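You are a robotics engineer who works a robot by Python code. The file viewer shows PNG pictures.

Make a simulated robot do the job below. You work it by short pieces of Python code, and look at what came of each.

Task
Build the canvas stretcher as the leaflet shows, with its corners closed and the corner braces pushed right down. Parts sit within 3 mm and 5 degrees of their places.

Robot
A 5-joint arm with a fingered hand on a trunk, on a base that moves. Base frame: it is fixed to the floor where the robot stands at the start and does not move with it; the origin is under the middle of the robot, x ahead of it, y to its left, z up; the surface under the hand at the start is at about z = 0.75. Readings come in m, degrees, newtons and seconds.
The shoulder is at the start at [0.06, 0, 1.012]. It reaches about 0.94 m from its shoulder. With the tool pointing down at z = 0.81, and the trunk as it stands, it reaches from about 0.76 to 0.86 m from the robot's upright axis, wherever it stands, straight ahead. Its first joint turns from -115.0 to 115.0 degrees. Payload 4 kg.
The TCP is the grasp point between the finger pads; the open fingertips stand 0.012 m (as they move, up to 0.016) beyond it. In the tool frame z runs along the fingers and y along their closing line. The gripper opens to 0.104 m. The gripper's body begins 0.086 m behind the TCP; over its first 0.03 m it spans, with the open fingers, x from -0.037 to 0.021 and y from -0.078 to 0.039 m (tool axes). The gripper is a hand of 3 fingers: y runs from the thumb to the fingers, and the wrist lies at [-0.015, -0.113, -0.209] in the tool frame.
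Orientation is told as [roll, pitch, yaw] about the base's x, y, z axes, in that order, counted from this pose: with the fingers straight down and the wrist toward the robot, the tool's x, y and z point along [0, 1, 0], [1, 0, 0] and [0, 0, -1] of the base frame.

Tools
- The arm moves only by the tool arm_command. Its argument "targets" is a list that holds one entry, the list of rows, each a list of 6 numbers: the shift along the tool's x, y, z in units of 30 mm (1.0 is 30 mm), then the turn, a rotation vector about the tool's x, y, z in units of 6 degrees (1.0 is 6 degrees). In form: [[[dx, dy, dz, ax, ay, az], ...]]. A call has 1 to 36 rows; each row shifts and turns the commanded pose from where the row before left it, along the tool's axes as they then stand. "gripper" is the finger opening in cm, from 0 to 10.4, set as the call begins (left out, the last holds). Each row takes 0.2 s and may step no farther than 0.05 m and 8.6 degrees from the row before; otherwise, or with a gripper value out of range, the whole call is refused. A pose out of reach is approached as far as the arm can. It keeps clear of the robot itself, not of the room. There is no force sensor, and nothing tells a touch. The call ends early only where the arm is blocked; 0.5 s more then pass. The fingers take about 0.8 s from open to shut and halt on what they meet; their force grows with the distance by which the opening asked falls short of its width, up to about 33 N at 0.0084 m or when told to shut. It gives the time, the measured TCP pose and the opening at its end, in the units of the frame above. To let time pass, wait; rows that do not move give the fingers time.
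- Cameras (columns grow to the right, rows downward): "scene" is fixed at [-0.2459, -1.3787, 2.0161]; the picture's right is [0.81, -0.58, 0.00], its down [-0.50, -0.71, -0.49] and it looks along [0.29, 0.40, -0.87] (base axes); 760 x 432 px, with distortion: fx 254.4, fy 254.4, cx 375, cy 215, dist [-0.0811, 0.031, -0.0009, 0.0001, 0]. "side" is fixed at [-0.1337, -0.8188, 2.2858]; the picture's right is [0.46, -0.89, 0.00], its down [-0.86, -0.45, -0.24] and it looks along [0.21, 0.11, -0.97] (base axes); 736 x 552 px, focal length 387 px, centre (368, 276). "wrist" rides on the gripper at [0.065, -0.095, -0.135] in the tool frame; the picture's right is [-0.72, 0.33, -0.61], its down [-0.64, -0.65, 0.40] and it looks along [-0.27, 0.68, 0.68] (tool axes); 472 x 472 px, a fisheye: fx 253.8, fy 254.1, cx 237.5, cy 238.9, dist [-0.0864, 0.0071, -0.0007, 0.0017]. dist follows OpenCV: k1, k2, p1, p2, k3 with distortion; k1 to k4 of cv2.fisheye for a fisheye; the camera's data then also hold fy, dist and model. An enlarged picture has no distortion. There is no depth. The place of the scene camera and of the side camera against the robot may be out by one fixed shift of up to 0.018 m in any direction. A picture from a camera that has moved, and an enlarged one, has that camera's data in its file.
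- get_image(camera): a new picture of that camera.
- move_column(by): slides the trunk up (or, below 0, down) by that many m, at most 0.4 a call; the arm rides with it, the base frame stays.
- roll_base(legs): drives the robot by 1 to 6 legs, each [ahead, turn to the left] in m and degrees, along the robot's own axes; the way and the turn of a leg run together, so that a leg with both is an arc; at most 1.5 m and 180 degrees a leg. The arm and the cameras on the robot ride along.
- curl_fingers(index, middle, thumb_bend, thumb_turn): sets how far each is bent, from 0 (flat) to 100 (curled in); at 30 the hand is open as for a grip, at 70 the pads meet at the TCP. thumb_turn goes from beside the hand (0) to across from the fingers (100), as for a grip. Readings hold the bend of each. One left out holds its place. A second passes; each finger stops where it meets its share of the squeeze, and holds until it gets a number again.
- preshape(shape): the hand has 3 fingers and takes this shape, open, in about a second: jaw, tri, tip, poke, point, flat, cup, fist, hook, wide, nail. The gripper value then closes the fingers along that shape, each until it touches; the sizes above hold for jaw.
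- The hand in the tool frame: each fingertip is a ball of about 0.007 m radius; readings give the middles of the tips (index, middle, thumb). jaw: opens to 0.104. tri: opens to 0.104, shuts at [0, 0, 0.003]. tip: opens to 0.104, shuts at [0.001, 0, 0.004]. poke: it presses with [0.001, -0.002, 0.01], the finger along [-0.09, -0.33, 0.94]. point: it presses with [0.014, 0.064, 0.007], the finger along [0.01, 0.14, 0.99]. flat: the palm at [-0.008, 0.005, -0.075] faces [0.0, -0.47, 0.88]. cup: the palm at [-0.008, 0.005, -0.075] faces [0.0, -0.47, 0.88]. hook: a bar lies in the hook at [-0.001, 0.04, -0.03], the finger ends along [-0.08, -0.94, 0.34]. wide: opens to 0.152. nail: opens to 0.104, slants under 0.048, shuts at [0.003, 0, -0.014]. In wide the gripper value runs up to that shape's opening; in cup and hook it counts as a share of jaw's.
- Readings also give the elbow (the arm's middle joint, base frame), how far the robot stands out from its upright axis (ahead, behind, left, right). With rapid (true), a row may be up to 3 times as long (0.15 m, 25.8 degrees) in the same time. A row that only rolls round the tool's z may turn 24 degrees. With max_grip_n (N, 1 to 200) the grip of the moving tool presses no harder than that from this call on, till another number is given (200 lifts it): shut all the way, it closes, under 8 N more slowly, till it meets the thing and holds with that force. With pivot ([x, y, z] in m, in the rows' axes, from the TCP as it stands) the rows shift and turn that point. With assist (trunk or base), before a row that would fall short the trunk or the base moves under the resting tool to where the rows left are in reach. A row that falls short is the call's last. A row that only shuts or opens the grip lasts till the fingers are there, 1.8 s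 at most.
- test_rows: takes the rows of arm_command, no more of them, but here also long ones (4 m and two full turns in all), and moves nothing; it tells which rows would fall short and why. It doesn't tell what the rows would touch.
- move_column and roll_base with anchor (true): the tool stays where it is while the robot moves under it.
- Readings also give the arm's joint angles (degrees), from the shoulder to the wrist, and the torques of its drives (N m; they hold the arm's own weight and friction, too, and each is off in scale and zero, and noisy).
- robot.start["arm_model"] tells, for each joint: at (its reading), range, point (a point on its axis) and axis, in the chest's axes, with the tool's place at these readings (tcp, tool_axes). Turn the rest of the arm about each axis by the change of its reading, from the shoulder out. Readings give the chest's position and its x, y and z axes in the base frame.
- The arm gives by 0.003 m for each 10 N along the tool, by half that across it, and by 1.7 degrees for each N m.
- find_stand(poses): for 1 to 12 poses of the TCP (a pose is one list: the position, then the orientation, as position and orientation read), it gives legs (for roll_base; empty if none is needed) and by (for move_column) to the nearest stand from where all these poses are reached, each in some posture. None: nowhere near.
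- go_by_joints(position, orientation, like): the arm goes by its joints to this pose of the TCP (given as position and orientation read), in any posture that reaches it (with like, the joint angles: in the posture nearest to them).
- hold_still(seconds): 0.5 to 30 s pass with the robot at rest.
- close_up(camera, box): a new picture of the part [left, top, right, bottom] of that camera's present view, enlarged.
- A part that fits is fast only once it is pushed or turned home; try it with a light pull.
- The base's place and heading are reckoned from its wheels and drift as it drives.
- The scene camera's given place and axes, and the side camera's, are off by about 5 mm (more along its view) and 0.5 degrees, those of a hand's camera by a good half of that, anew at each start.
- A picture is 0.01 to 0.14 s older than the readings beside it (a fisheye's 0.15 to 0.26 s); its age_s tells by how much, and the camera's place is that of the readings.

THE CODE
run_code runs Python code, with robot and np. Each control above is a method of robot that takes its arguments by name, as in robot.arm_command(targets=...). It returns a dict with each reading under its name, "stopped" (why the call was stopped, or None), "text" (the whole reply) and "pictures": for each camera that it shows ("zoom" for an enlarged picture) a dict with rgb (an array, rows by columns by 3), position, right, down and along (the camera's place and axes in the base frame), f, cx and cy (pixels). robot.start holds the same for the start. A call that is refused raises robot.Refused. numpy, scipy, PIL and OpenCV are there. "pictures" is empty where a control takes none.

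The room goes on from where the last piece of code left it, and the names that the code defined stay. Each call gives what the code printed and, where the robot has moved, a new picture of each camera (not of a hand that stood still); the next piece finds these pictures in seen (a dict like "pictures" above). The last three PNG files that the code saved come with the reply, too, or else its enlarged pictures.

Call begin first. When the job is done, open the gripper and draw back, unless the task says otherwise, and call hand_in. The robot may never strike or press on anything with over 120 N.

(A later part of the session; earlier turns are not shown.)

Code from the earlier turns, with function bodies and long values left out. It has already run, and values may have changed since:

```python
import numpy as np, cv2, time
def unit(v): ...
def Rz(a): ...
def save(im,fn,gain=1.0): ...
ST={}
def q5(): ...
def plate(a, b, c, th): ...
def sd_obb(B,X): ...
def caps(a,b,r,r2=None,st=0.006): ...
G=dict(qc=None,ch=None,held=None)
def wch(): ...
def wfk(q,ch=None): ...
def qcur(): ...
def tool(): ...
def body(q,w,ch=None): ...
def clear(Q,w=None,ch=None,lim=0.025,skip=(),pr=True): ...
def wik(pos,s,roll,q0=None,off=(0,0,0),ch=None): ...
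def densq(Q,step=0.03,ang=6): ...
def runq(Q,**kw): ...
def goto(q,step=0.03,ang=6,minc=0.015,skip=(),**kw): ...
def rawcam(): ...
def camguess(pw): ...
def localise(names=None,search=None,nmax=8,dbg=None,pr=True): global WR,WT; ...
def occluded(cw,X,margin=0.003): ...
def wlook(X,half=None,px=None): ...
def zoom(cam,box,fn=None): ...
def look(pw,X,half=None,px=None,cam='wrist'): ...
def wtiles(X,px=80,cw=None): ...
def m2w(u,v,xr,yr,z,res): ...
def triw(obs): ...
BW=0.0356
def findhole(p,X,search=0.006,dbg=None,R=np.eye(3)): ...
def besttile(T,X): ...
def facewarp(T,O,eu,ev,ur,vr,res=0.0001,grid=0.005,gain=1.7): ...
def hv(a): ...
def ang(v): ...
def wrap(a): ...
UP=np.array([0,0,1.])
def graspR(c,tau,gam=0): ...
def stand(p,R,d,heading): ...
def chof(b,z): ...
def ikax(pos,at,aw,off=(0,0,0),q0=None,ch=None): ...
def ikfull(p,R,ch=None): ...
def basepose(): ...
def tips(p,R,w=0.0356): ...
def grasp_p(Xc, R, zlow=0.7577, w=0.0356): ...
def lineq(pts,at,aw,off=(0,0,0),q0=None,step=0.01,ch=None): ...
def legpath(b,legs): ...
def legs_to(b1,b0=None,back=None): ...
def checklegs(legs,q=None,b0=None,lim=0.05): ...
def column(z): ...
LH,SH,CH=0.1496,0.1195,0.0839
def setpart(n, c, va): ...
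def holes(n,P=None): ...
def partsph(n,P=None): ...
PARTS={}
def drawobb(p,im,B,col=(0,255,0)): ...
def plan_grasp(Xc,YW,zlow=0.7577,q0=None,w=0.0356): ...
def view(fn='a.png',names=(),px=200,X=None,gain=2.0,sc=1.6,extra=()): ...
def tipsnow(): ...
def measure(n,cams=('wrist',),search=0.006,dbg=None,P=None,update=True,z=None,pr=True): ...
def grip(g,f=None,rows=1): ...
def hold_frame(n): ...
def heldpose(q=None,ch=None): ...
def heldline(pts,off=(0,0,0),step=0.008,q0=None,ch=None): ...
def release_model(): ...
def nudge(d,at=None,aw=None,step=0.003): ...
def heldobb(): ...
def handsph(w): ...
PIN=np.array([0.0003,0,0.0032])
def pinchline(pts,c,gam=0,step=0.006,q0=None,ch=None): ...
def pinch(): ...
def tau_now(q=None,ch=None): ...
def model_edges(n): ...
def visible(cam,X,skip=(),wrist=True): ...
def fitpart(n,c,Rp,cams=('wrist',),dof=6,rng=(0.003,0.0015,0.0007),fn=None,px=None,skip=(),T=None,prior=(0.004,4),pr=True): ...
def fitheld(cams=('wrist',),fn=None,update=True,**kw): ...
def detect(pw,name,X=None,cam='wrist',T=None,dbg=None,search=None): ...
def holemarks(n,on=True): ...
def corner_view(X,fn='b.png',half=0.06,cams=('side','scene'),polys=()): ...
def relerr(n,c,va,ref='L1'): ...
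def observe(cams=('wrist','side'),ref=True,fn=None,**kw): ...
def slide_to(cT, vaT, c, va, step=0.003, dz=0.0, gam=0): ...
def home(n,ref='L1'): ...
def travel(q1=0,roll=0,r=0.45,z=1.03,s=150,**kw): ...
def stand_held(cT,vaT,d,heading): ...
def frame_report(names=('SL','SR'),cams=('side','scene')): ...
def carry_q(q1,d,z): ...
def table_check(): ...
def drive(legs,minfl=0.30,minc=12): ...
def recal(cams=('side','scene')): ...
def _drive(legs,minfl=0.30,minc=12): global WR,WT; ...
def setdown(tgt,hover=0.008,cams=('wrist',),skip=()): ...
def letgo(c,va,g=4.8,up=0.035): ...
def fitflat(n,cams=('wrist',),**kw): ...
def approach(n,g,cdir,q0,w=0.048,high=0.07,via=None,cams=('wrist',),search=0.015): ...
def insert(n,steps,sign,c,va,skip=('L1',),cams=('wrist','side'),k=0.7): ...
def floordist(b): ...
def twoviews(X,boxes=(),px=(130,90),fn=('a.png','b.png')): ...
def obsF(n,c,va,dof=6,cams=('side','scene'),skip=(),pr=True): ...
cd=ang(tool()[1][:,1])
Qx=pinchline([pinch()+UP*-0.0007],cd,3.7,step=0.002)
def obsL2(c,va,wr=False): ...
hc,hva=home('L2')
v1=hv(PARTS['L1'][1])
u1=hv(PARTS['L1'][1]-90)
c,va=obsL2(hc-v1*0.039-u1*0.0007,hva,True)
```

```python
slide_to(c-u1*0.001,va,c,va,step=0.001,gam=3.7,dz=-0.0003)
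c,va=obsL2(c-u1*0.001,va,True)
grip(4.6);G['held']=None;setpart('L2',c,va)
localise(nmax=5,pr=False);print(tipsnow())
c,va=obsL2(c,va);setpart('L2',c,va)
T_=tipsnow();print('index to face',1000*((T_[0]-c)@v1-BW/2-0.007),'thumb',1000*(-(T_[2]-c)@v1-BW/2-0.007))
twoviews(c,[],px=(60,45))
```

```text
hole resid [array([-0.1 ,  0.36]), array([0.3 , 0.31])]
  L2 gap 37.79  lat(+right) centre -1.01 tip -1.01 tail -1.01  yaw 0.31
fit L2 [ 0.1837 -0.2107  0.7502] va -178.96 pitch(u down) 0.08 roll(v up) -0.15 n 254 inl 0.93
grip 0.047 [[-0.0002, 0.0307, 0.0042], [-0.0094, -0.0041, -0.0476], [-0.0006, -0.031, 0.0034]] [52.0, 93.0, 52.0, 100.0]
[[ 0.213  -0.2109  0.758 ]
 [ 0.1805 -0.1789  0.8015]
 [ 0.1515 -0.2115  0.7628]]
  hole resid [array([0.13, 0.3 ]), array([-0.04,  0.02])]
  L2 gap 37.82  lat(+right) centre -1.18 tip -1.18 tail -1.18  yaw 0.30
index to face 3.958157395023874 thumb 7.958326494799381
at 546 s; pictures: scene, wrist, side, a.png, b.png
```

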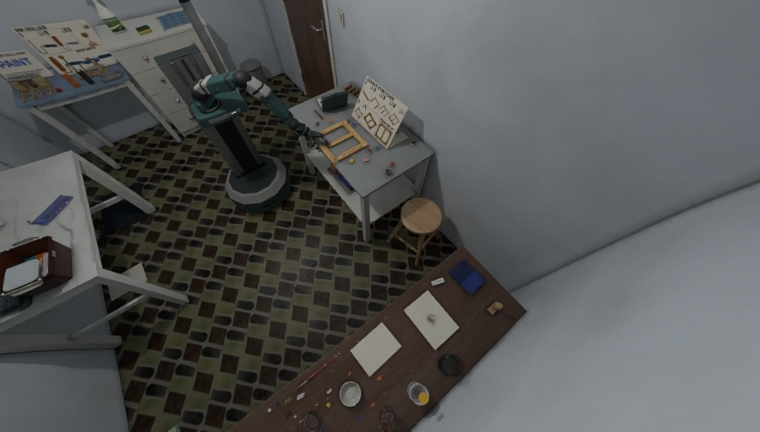

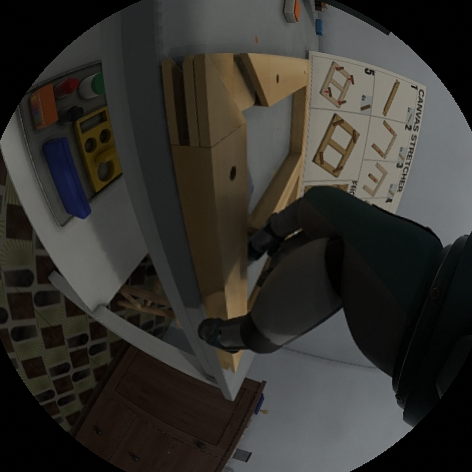

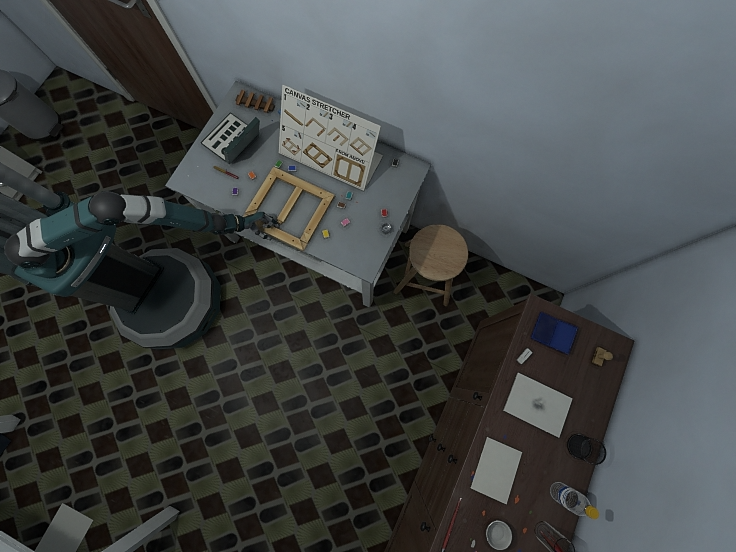

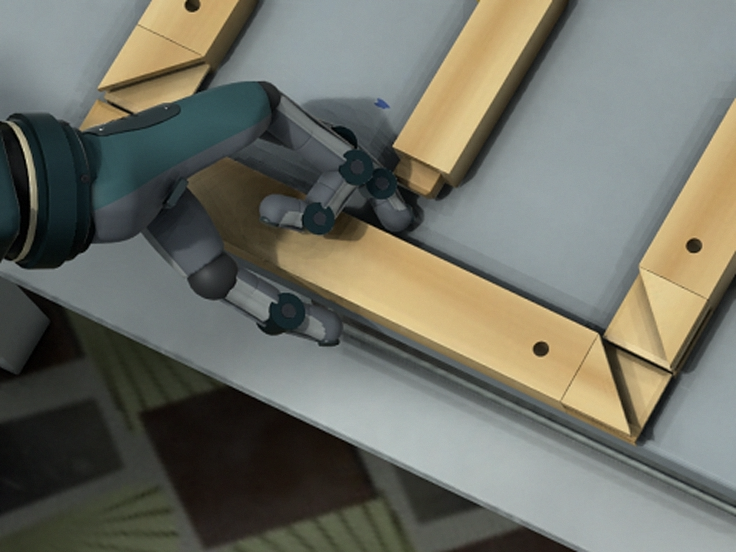

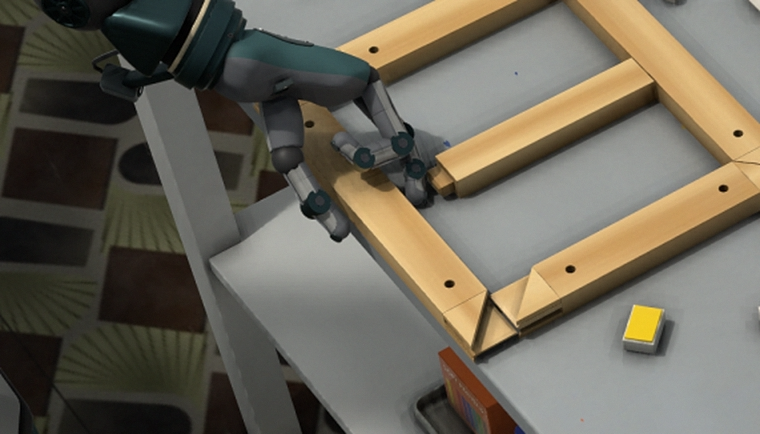

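```python
p0=pinch();cd=ang(tool()[1][:,1])
Q=pinchline([p0+[0.0005,0,0.03],p0+[0.0,0,0.06],p0+[-0.03,0.06,0.12]],cd,3.7,step=0.007);clear(Q,w=0.047);runq(Q)
localise(nmax=6,search=0.01)
frame_report(('SL','SR','CB','L2'))
twoviews(np.array([0.27,-0.21,0.76]),[],px=(110,80))
```

```text
clear: [(-1.3, 'CB', 'index', 0), (1.1, 'table', 'index', 0), (3.8, 'L2', 'index', 0), (7.4, 'L2', 'thumb', 1), (14.1, 'table', 'thumb', 0), (14.2, 'L2', 'middle', 0), (19.9, 'CB', 'middle', 0)]
loc shift mm [-1.4 -0.4 -1.1] deg [-0.05 -0.02  0.24] {'purple': 0.06, 'orange': 0.11, 'hSL0': 0.32, 'sr': 0.19, 'sb1': 0.09, 'sb2': 0.01}
tool [ 0.1522 -0.1485  0.883 ] [-44.31   3.78   0.95] model tilt err [-0.1   0.08  0.15]
L1 (array([ 0.4261, -0.2087,  0.75  ]), 0.9768030262566185)
  SL gap 0.45  lat(+right) centre -1.05 tip -0.76 tail -1.35  yaw -0.14
  SR gap 1.01  lat(+right) centre -0.87 tip -0.26 tail -1.49  yaw -0.29
  CB gap 0.87  lat(+right) centre -0.05 tip 0.48 tail -0.57  yaw -0.36
  L2 gap 37.81  lat(+right) centre -1.30 tip -1.30 tail -1.30  yaw 0.34
at 552 s; pictures: scene, wrist, side, a.png, b.png
```

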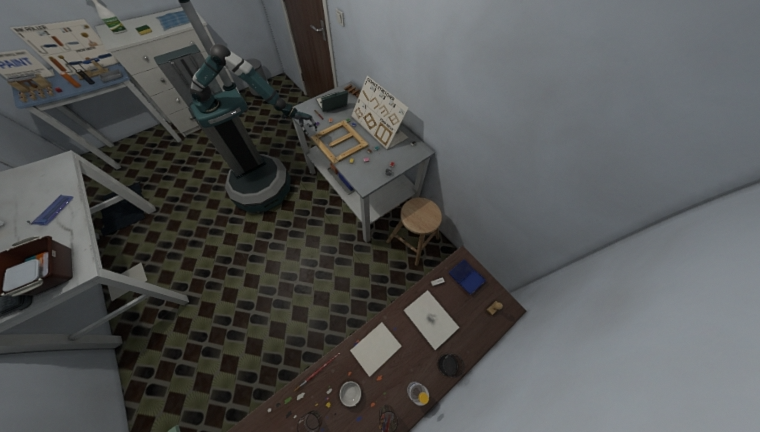

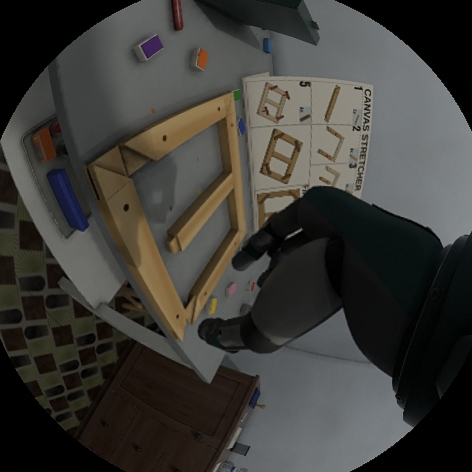

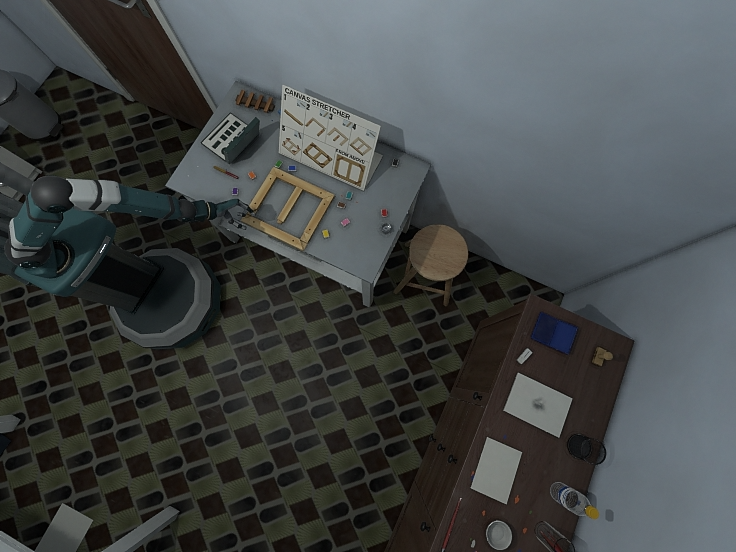

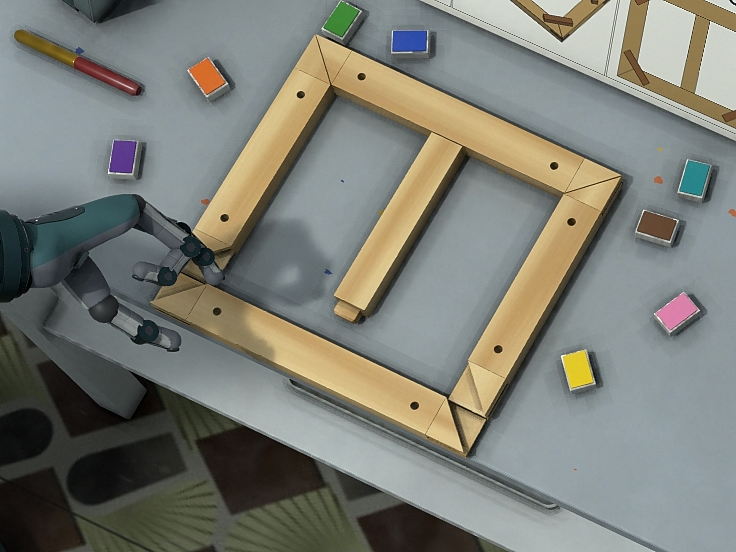

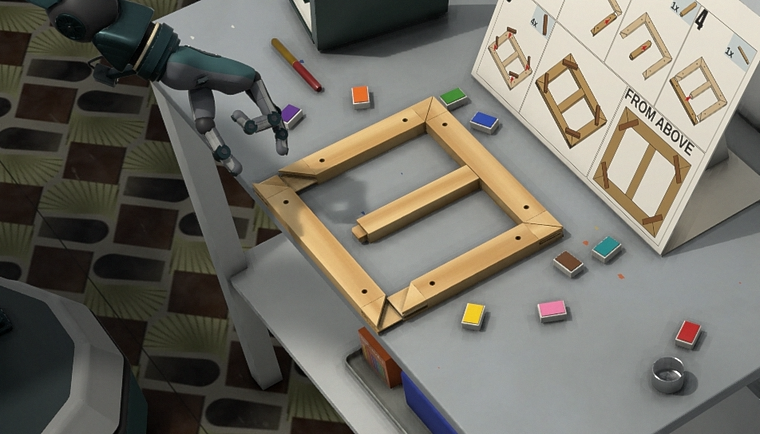

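```python
c_,C_=wch();pos=c_+C_@np.array([0.06+0.45*np.cos(np.radians(-20)),-0.45*np.sin(np.radians(-20)),0]);pos[2]=1.03
qT,ok=wik(pos,140,30);print(qT,ok)
Q=densq([qcur(),qT],step=0.025,ang=7);L=clear(Q,w=0.047,lim=0.08);runq(Q)
b=basepose();S=np.array([-0.19,0.33]);dv=S-b[:2];h=ang(dv)
legs=[[0,float(wrap(h-b[2]))],[float(np.linalg.norm(dv)-0.06),0]];print(legs)
print(checklegs(legs))
save(np.zeros((8,8,3),np.uint8),'a.png')
```

```text
[-16.0963  -0.9721 134.2761   6.6961  30.    ] True
clear: []
[[0, 65.7178264511142], [0.06377220423239427, 0]]
end [ -0.2451   0.3538 -23.3229] floor {'legL': 0.411} arm []
(0.411, 99)
at 556 s; pictures: scene, wrist, side, a.png
```

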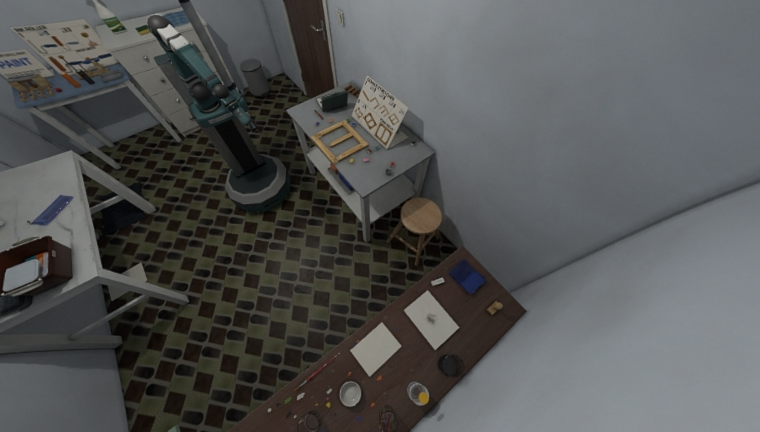

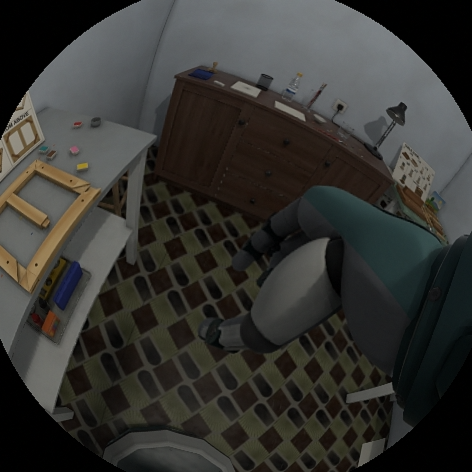

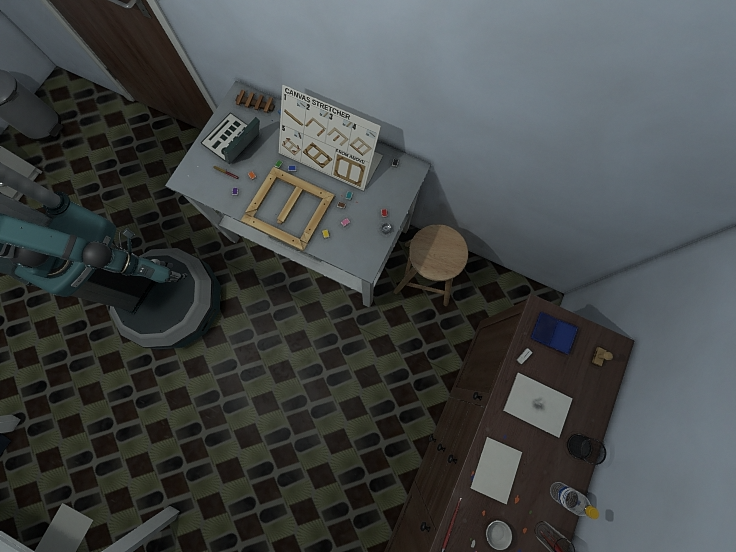

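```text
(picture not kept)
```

```python
drive(legs)
q=qcur().copy();q[0]=15
Q=densq([qcur(),q],step=0.03,ang=7);L=clear(Q,w=0.047,lim=0.08);runq(Q)
localise(search=0.02,nmax=8);print(basepose(),wch()[0])
for nm,pt in (('SR',[0.262,-0.342,0.762]),('SL',[0.258,-0.078,0.762]),('L2',[0.16,-0.212,0.761]),('L2b',[0.197,-0.212,0.761])):
    q,ok=ikax(np.array(pt),[0,1,0],hv(-89),off=PIN,q0=np.array([25,60,80,0,45.]));print(nm,q,ok,tau_now(q))
twoviews(np.array([0.21,-0.345,0.76]),[],px=(40,30))
```

```text
end [ -0.2451   0.3538 -23.3229] floor {'legL': 0.411} arm []
odometry [ -0.2453   0.3533 -25.2585] taken [ -0.2452   0.3535 -24.2907]
clear: []
loc shift mm [-0.5 -2.4  0.3] deg [ 0.01  0.02 -0.21] {'purple': 0.1, 'orange': 0.16, 'sb3': 0.1, 'hSL0': 0.22, 'sr': 0.08, 'hL21': 0.11, 'hSL1': 0.14, 'sb2': 0.16}
tool [0.1757 0.0643 1.0276] [ 18.7    0.48 -63.01] model tilt err [-0.29  0.11  0.11]
[ -0.246    0.3507 -24.3939] [-0.246   0.3507  1.099 ]
SR [33.964  80.724  44.0671 10.8282 39.6518] True -26.50850146455451
SL [ 21.3364  58.7553 110.9659 -45.4551  59.1151] True -45.17547796583583
L2 [ 35.5604  57.244   97.1762 -17.9184  37.4349] True -24.73502219339009
L2b [ 32.8932  59.3568  93.354  -17.7327  41.1583] True -27.747143409301977
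at 563 s; pictures: scene, wrist, side, a.png, b.png
```

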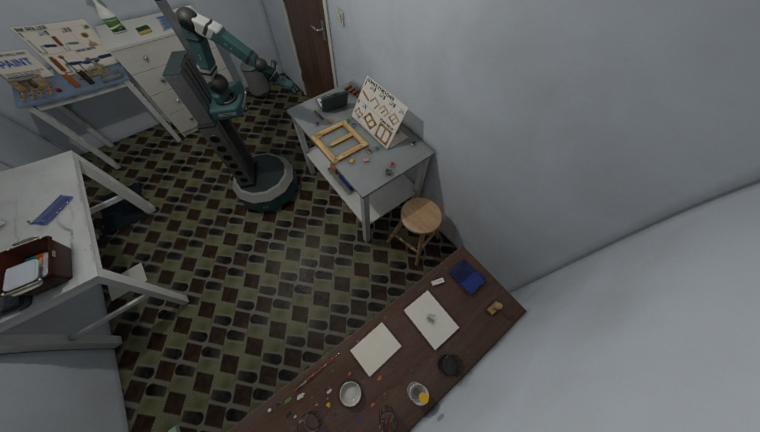

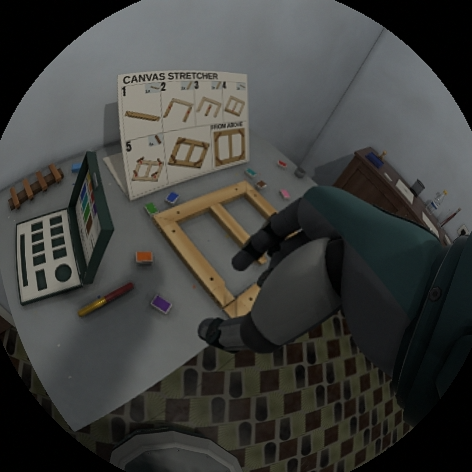

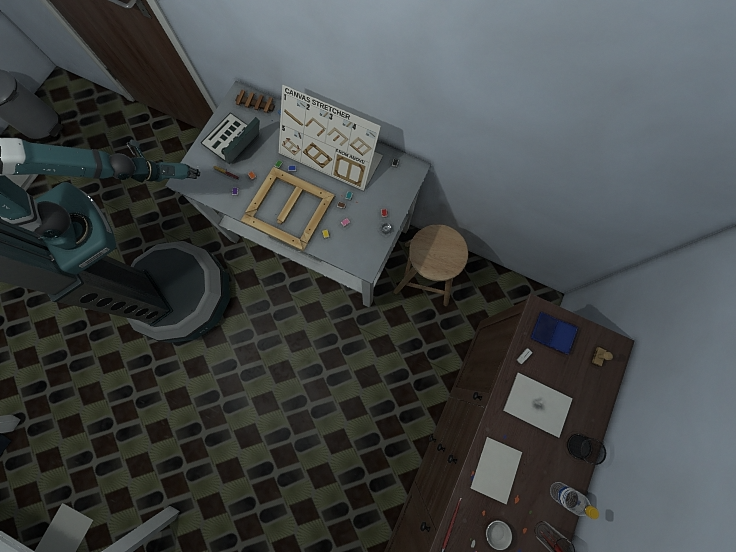

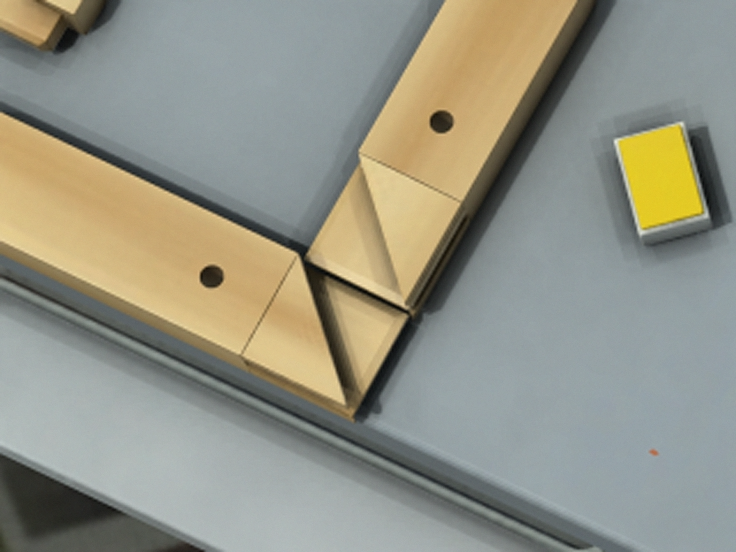

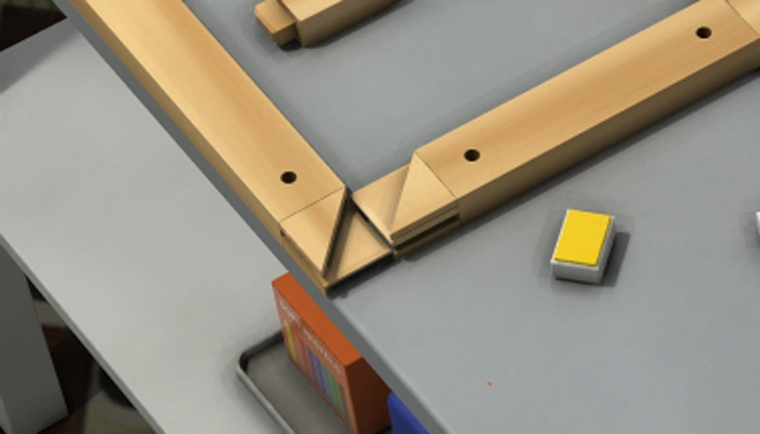

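```python
def tipline(i,pts,cdir,step=0.006,q0=None):
    return lineq([np.array(p,float) for p in pts],np.array([0,1,0.]),hv(cdir),off=np.array(ST['fingertips'][i]),step=step,q0=q0)
def tipnow(i):
    p,R=tool();return p+R@np.array(ST['fingertips'][i])
def tip_hover(i,X,cdir,q0,h=0.05,w=None,minc=15,search=0.012):
    q,ok=ikax(X+UP*h,[0,1,0],hv(cdir),off=np.array(ST['fingertips'][i]),q0=np.array(q0,float));assert ok,q
    Q=densq([qcur(),q],step=0.018,ang=6);L=clear(Q,w=w or ST['gripper_width'],lim=0.05);assert not L or L[0][0]>minc
    runq(Q);localise(search=search,nmax=6,pr=False)
def tip_down(i,X,cdir,w=None,minc=1.0):
    Q=tipline(i,[X+UP*0.022,X],cdir,step=0.005);L=clear(Q,w=w or ST['gripper_width'],lim=0.012);assert not L or L[0][0]>minc
    runq(Q);localise(nmax=5,pr=False);print('tip err',1000*(tipnow(i)-X))
holemarks('L2',False)
cR,vR=PARTS['SR'];nR=hv(vR)
X=cR-v1*0.068-nR*(BW/2+0.007+0.003)+UP*0.011
holemarks('SR',False)
tip_hover(2,X,-89,[34,70,50,10,40])
tip_down(2,X,-89)
view('a.png',names=('SR','yellow'),px=200,X=X)
```

```text
clear: [(37.1, 'SR', 'thumb', 30), (39.5, 'SR', 'index', 30), (47.0, 'yellow', 'index', 30)]
clear: [(2.1, 'SR', 'thumb', 12), (3.6, 'table', 'thumb', 12), (4.3, 'table', 'index', 12), (9.2, 'SR', 'index', 11), (11.9, 'SR', 'middle', 12)]
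tip err [1.3447 0.4843 0.2216]
at 574 s; pictures: scene, wrist, side, a.png
```

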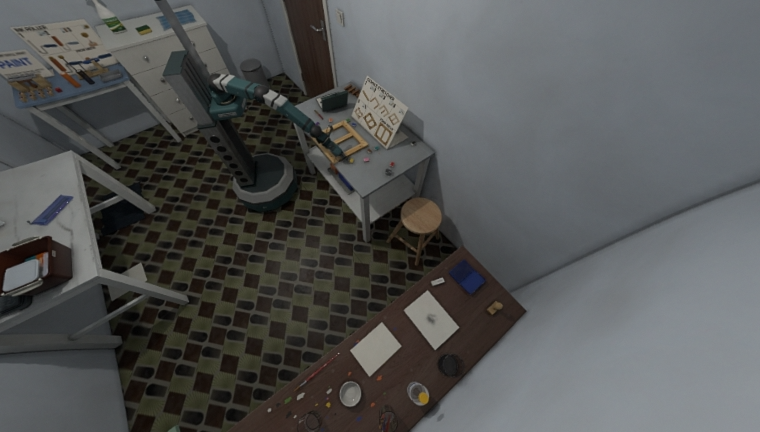

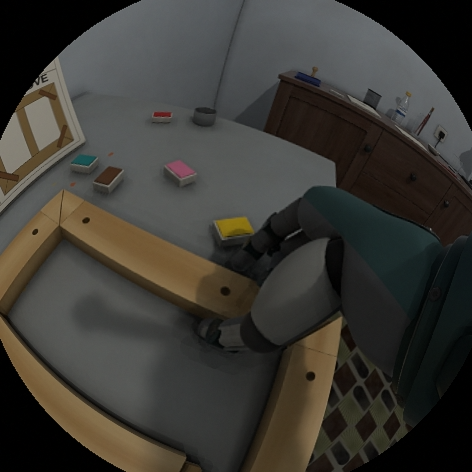

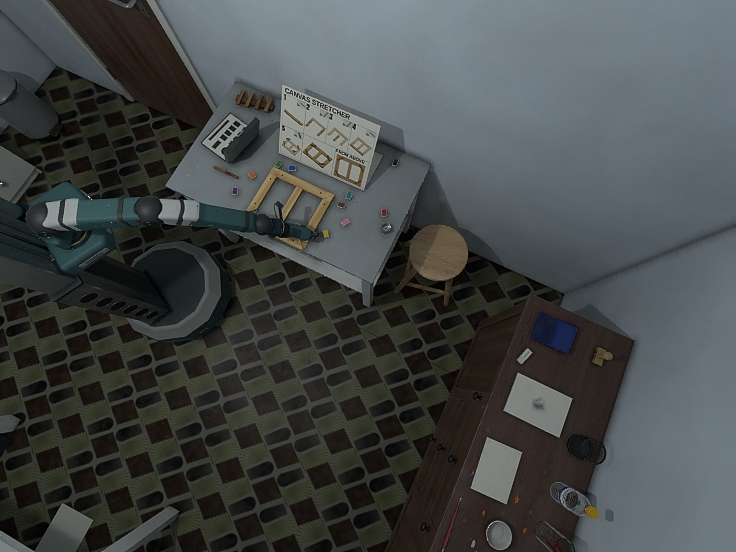

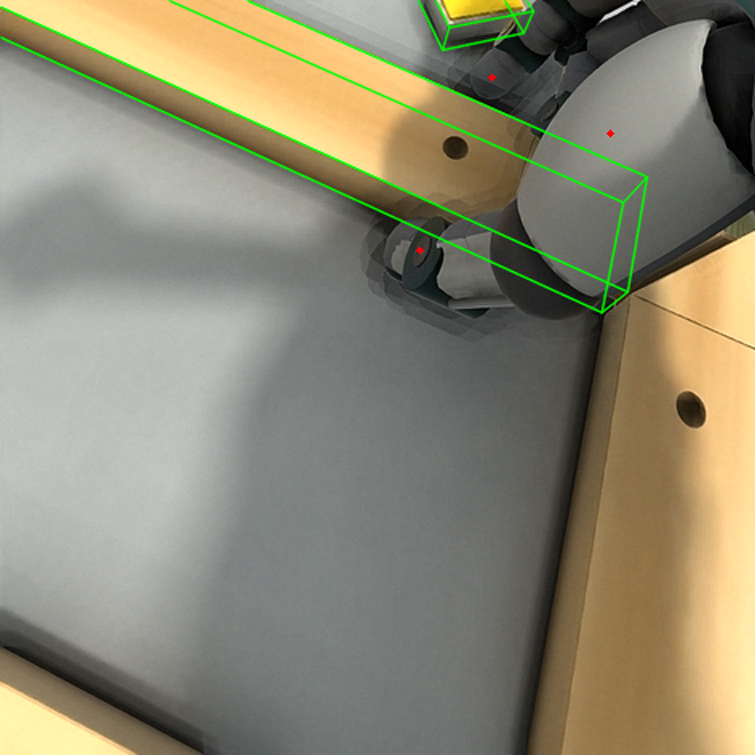

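```python
def mw(n,cams=('wrist',)):
    localise(nmax=5,pr=False);o=measure(n,cams=cams,pr=False,search=0.004)
    if any(k is None for k in o):
        print('  (one hole)');fitflat(n,cams,pr=False)
    return relerr(n,*PARTS[n])
g_,l_,y_=mw('SR')
for k in range(6):
    nudge(nR*(0.002 if k==0 else 0.001))
    g_,l_,y_=mw('SR');tail=l_+np.radians(y_)*SH
    cR,vR=PARTS['SR'];print('   thumb gap',1000*(-(tipnow(2)-cR)@hv(vR)-BW/2-0.007))
    if tail>-0.0004: break
view('a.png',names=('SR','yellow'),px=200,X=X)
```

```text
SR gap 1.03  lat(+right) centre -0.77 tip -0.12 tail -1.42  yaw -0.31
  SR gap 0.93  lat(+right) centre -0.74 tip -0.11 tail -1.38  yaw -0.30
   thumb gap 0.966582216260811
  SR gap 1.04  lat(+right) centre -0.37 tip -0.33 tail -0.41  yaw -0.02
   thumb gap 0.9165383682978685
  SR gap 1.08  lat(+right) centre 0.46 tip -0.40 tail 1.32  yaw 0.41
   thumb gap 0.8640496277551235
at 577 s; pictures: scene, wrist, side, a.png
```

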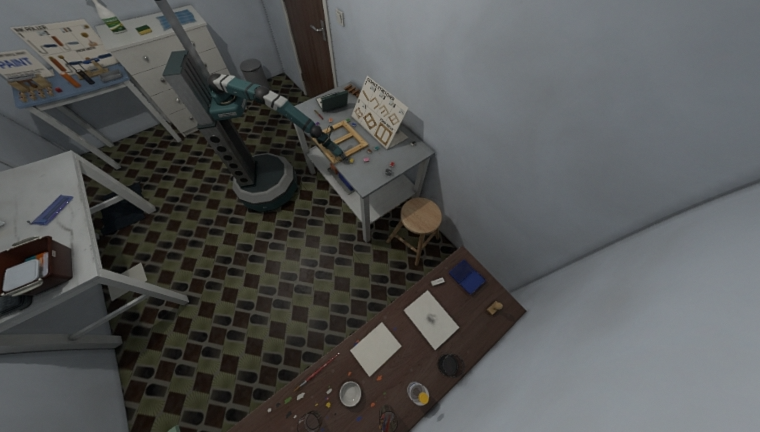

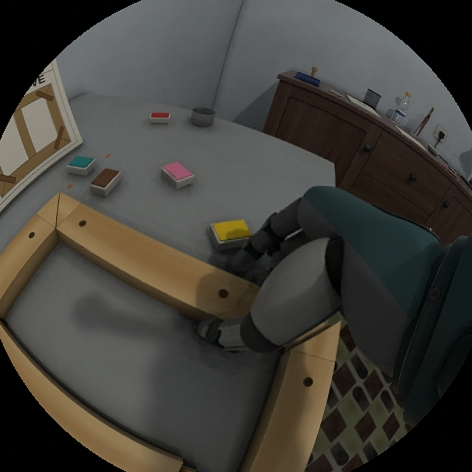

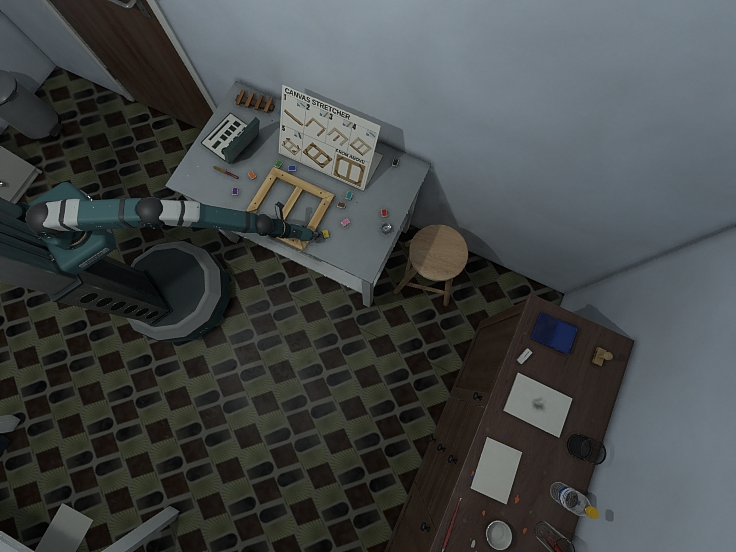

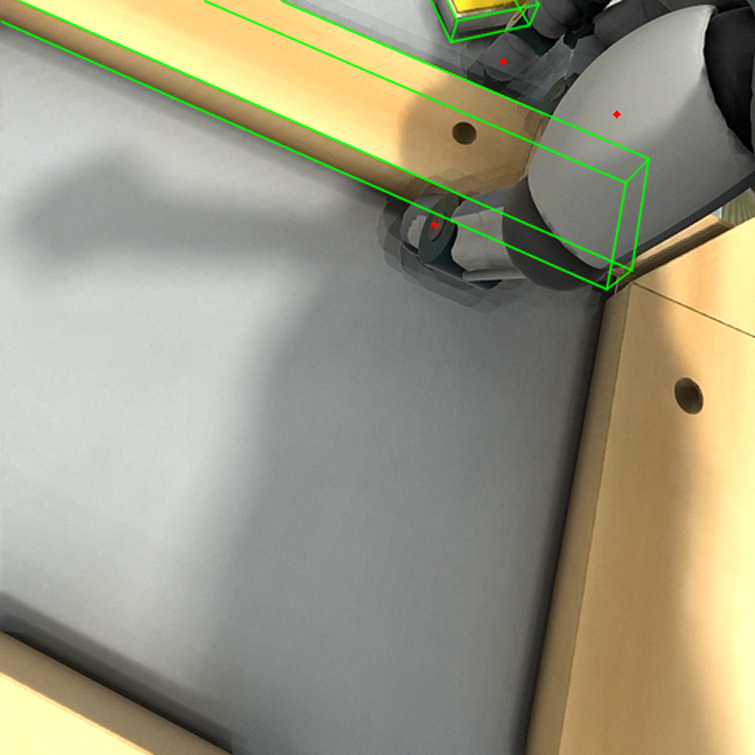

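```python
holemarks('SR')
nudge(-nR*0.003)
p0=tipnow(2);Q=tipline(2,[p0+UP*0.05],-89,step=0.008);clear(Q,w=0.047);runq(Q)
cS,vS=PARTS['SL'];nS=hv(vS)
X=cS-v1*0.066-nS*(BW/2+0.008+0.003)+UP*0.0115
holemarks('SL',False)
tip_hover(0,X,-89,[21,58,110,-45,59])
tip_down(0,X,-89)
g_,l_,y_=mw('SL');cS,vS=PARTS['SL'];print('   index gap',1000*(-(tipnow(0)-cS)@hv(vS)-BW/2-0.007))
view('a.png',names=('SL','purple'),px=200,X=X)
```

```text
clear: [(3.4, 'SR', 'thumb', 0), (4.1, 'table', 'thumb', 0), (4.8, 'table', 'index', 0), (8.0, 'SR', 'index', 0), (12.4, 'SR', 'middle', 0), (14.8, 'yellow', 'index', 0)]
clear: [(18.4, 'CB', 'thumb', 10), (20.5, 'CB', 'index', 12), (24.9, 'SR', 'index', 5), (26.6, 'SL', 'thumb', 16), (36.1, 'table', 'thumb', 10), (37.6, 'table', 'index', 10), (37.9, 'SR', 'thumb', 0), (39.0, 'SL', 'index', 20), (39.9, 'CB', 'middle', 12), (45.8, 'yellow', 'index', 1), (48.1, 'SR', 'middle', 5)]
clear: [(3.1, 'SL', 'middle', 11), (4.0, 'SL', 'index', 10), (4.5, 'table', 'thumb', 11), (5.3, 'table', 'index', 11), (7.4, 'SL', 'thumb', 11)]
tip err [ 0.1902 -1.2473 -0.0783]
  SL gap 0.65  lat(+right) centre -0.78 tip -0.53 tail -1.03  yaw -0.12
   index gap 5.105536189205887
at 588 s; pictures: scene, wrist, side, a.png
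```

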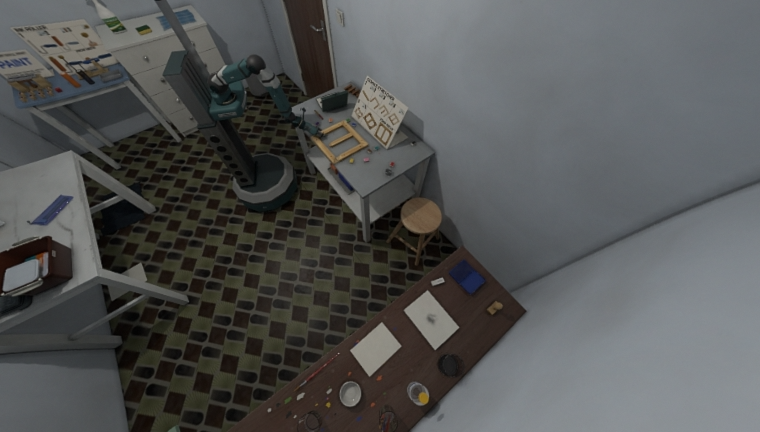

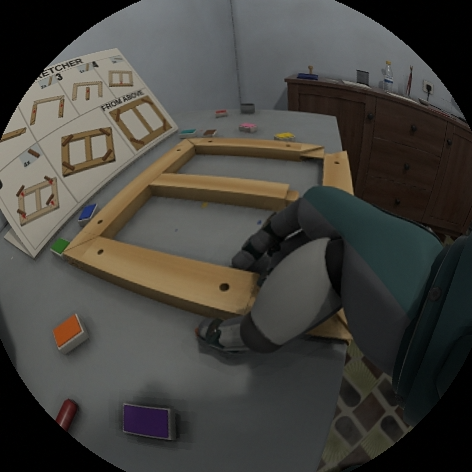

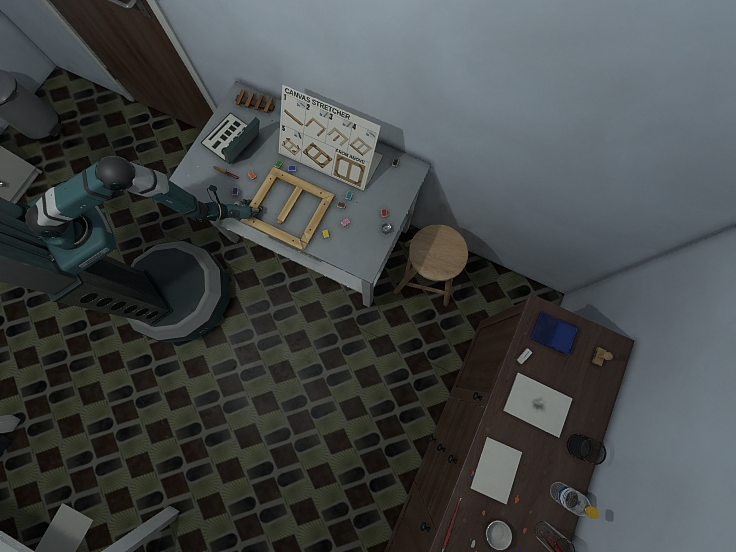

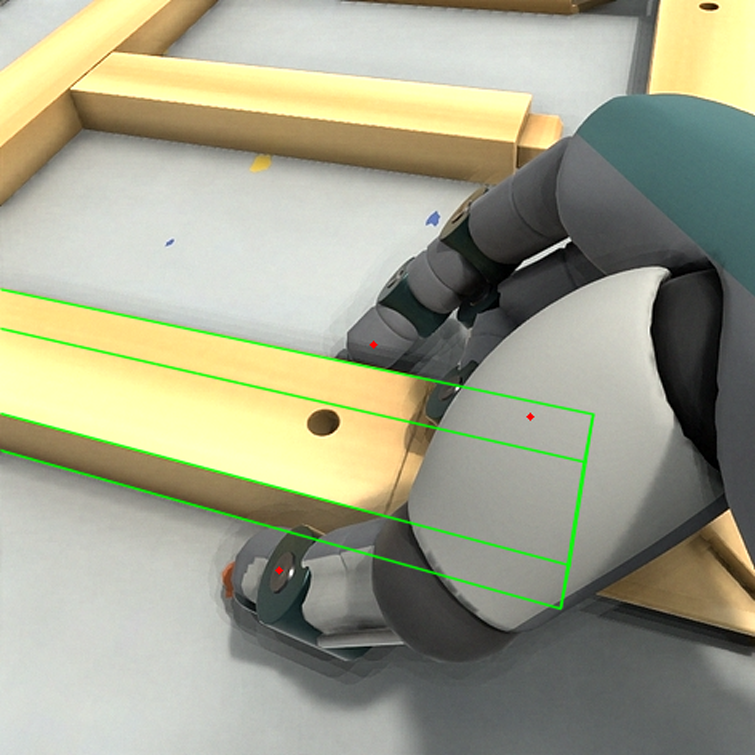

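```python
for k in range(7):
    nudge(nS*(0.003 if k==0 else 0.0009))
    g_,l_,y_=mw('SL');tail=l_+np.radians(y_)*SH
    cS,vS=PARTS['SL'];print('   index gap',1000*(-(tipnow(0)-cS)@hv(vS)-BW/2-0.007))
    if tail<-0.0019: break
nudge(-nS*0.003)
p0=tipnow(0);Q=tipline(0,[p0+UP*0.05,p0+np.array([-0.08,-0.04,0.08])],-89,step=0.008);clear(Q,w=0.047);runq(Q)
localise(nmax=5,pr=False)
frame_report(('SL','SR','CB','L2'));holemarks('L2',False)
twoviews(np.array([0.27,-0.21,0.76]),[],px=(110,80))
```

```text
SL gap 0.66  lat(+right) centre -0.80 tip -0.47 tail -1.12  yaw -0.16
   index gap 1.7907370626769468
  SL gap 0.69  lat(+right) centre -0.80 tip -0.51 tail -1.09  yaw -0.14
   index gap 0.4594120853465616
  SL gap 0.69  lat(+right) centre -0.79 tip -0.52 tail -1.06  yaw -0.13
   index gap 0.4322661071442654
  SL gap 0.76  lat(+right) centre -1.57 tip -0.29 tail -2.85  yaw -0.62
   index gap 0.18596271080486682
clear: [(3.0, 'SL', 'index', 0), (3.0, 'SL', 'middle', 0), (4.7, 'table', 'thumb', 0), (5.5, 'table', 'index', 0), (8.4, 'SL', 'thumb', 0), (15.4, 'L2', 'middle', 0), (20.4, 'table', 'middle', 0)]
L1 (array([ 0.426 , -0.2086,  0.75  ]), 0.9778739120661726)
  SL gap 0.53  lat(+right) centre -1.81 tip -0.51 tail -3.12  yaw -0.63
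  SR gap 1.12  lat(+right) centre 0.51 tip -0.53 tail 1.56  yaw 0.50
  CB gap 0.87  lat(+right) centre -0.06 tip 0.47 tail -0.59  yaw -0.36
  L2 gap 37.82  lat(+right) centre -1.29 tip -1.29 tail -1.29  yaw 0.34
at 598 s; pictures: scene, wrist, side, a.png, b.png
```

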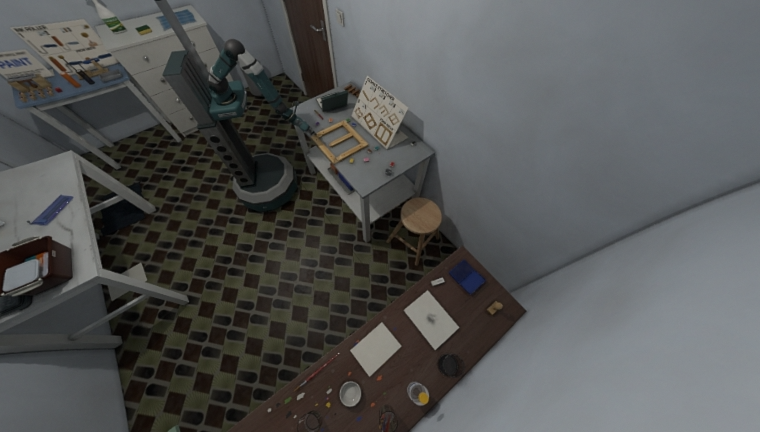

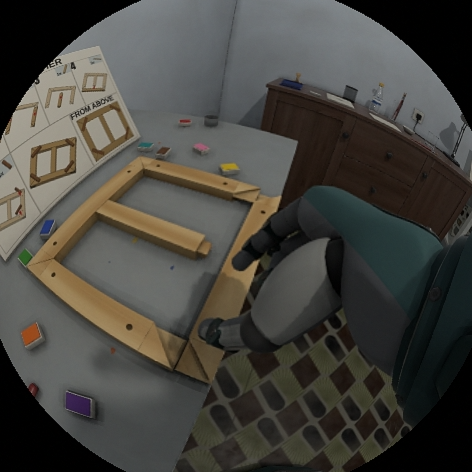

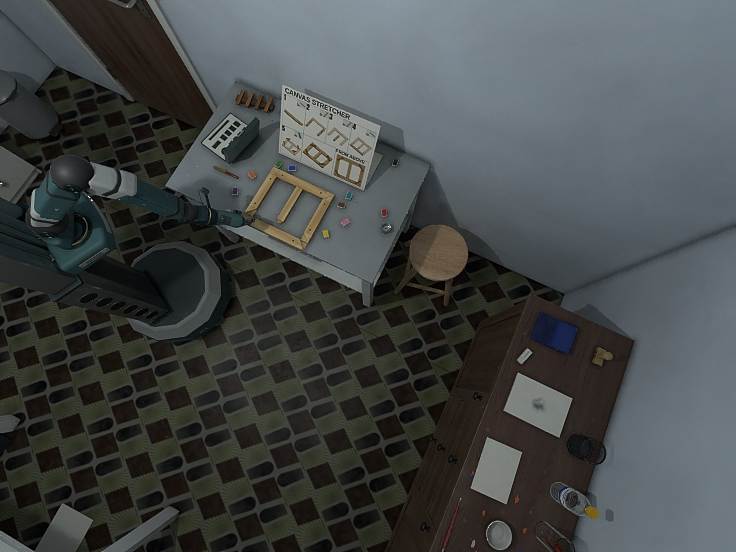

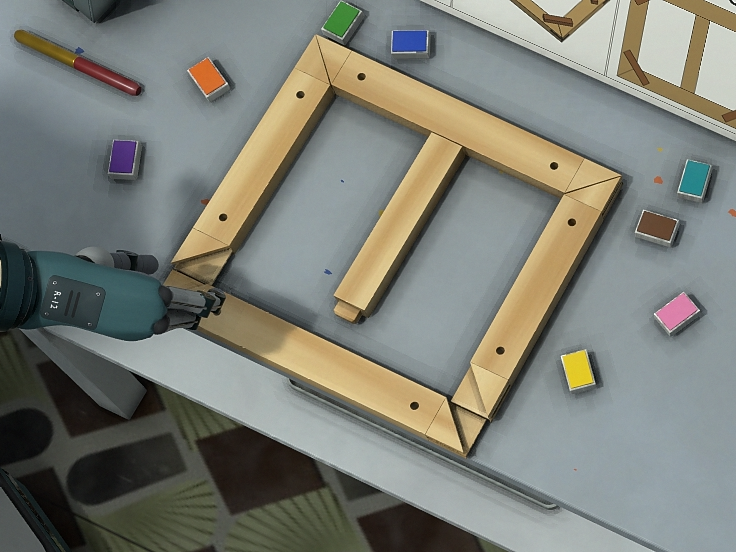

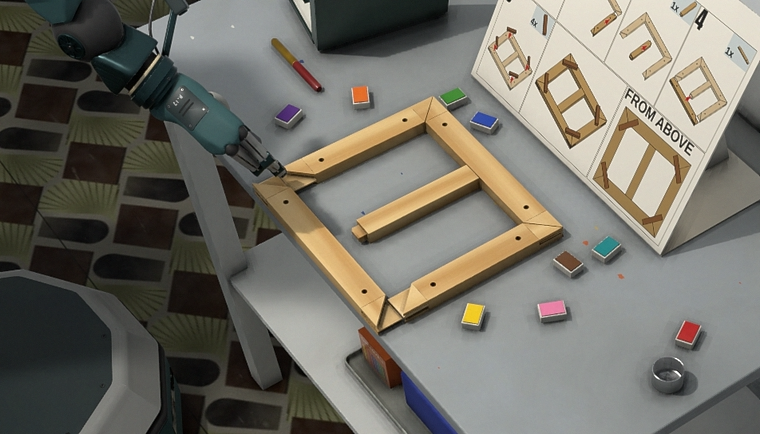

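```python
grip(9.0)
def twoline(pts,cdir,step=0.005,q0=None):
    a=np.array(ST['fingertips'][0]);b=np.array(ST['fingertips'][2])
    return lineq([np.array(p,float) for p in pts],unit(a-b),hv(cdir),off=(a+b)/2,step=step,q0=q0)
def twomid(): return (tipnow(0)+tipnow(2))/2
c,va=PARTS['L2'];cd=PARTS['L1'][1]-90
X=c-v1*(BW/2+0.008+0.005)+UP*0.0105
Q=twoline([X+UP*0.05-v1*0.005,X+UP*0.02-v1*0.002,X],cd,step=0.008);L=clear(Q,w=0.09);assert L[0][0]>1
runq(Q);localise(nmax=6,search=0.01)
print(tipnow(0),tipnow(2),tipnow(1),tau_now(qcur()))
for i in (0,2): print('gap',1000*((tipnow(i)-c)@hv(va)-BW/2-0.007))
twoviews(X,[],px=(110,80))
```

```text
grip 0.0882 [[-0.0004, 0.0524, 0.0046], [-0.0094, -0.0041, -0.0476], [0.0001, -0.0528, 0.0024]] [35.0, 93.0, 36.0, 98.0]
clear: [(4.5, 'L2', 'thumb', 21), (6.1, 'L2', 'index', 21), (9.8, 'table', 'thumb', 21), (13.1, 'table', 'index', 21)]
loc shift mm [ 0.9 -0.  -0.7] deg [ 0.08  0.   -0.06] {'sb1': 0.04, 'sb2': 0.06, 'sy': 2.42, 'brown': 0.04, 'so2': 0.08}
tool [ 0.1527 -0.213   0.7627] [ 24.95  -1.48 -89.08] model tilt err [-0.28  0.06  0.22]
[ 0.1551 -0.2655  0.7595] [ 0.1529 -0.1603  0.7595] [ 0.1239 -0.2086  0.8018] -25.00854946259078
gap 5.567933841163371
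gap 5.3076546907899855
at 604 s; pictures: scene, wrist, side, a.png, b.png
```

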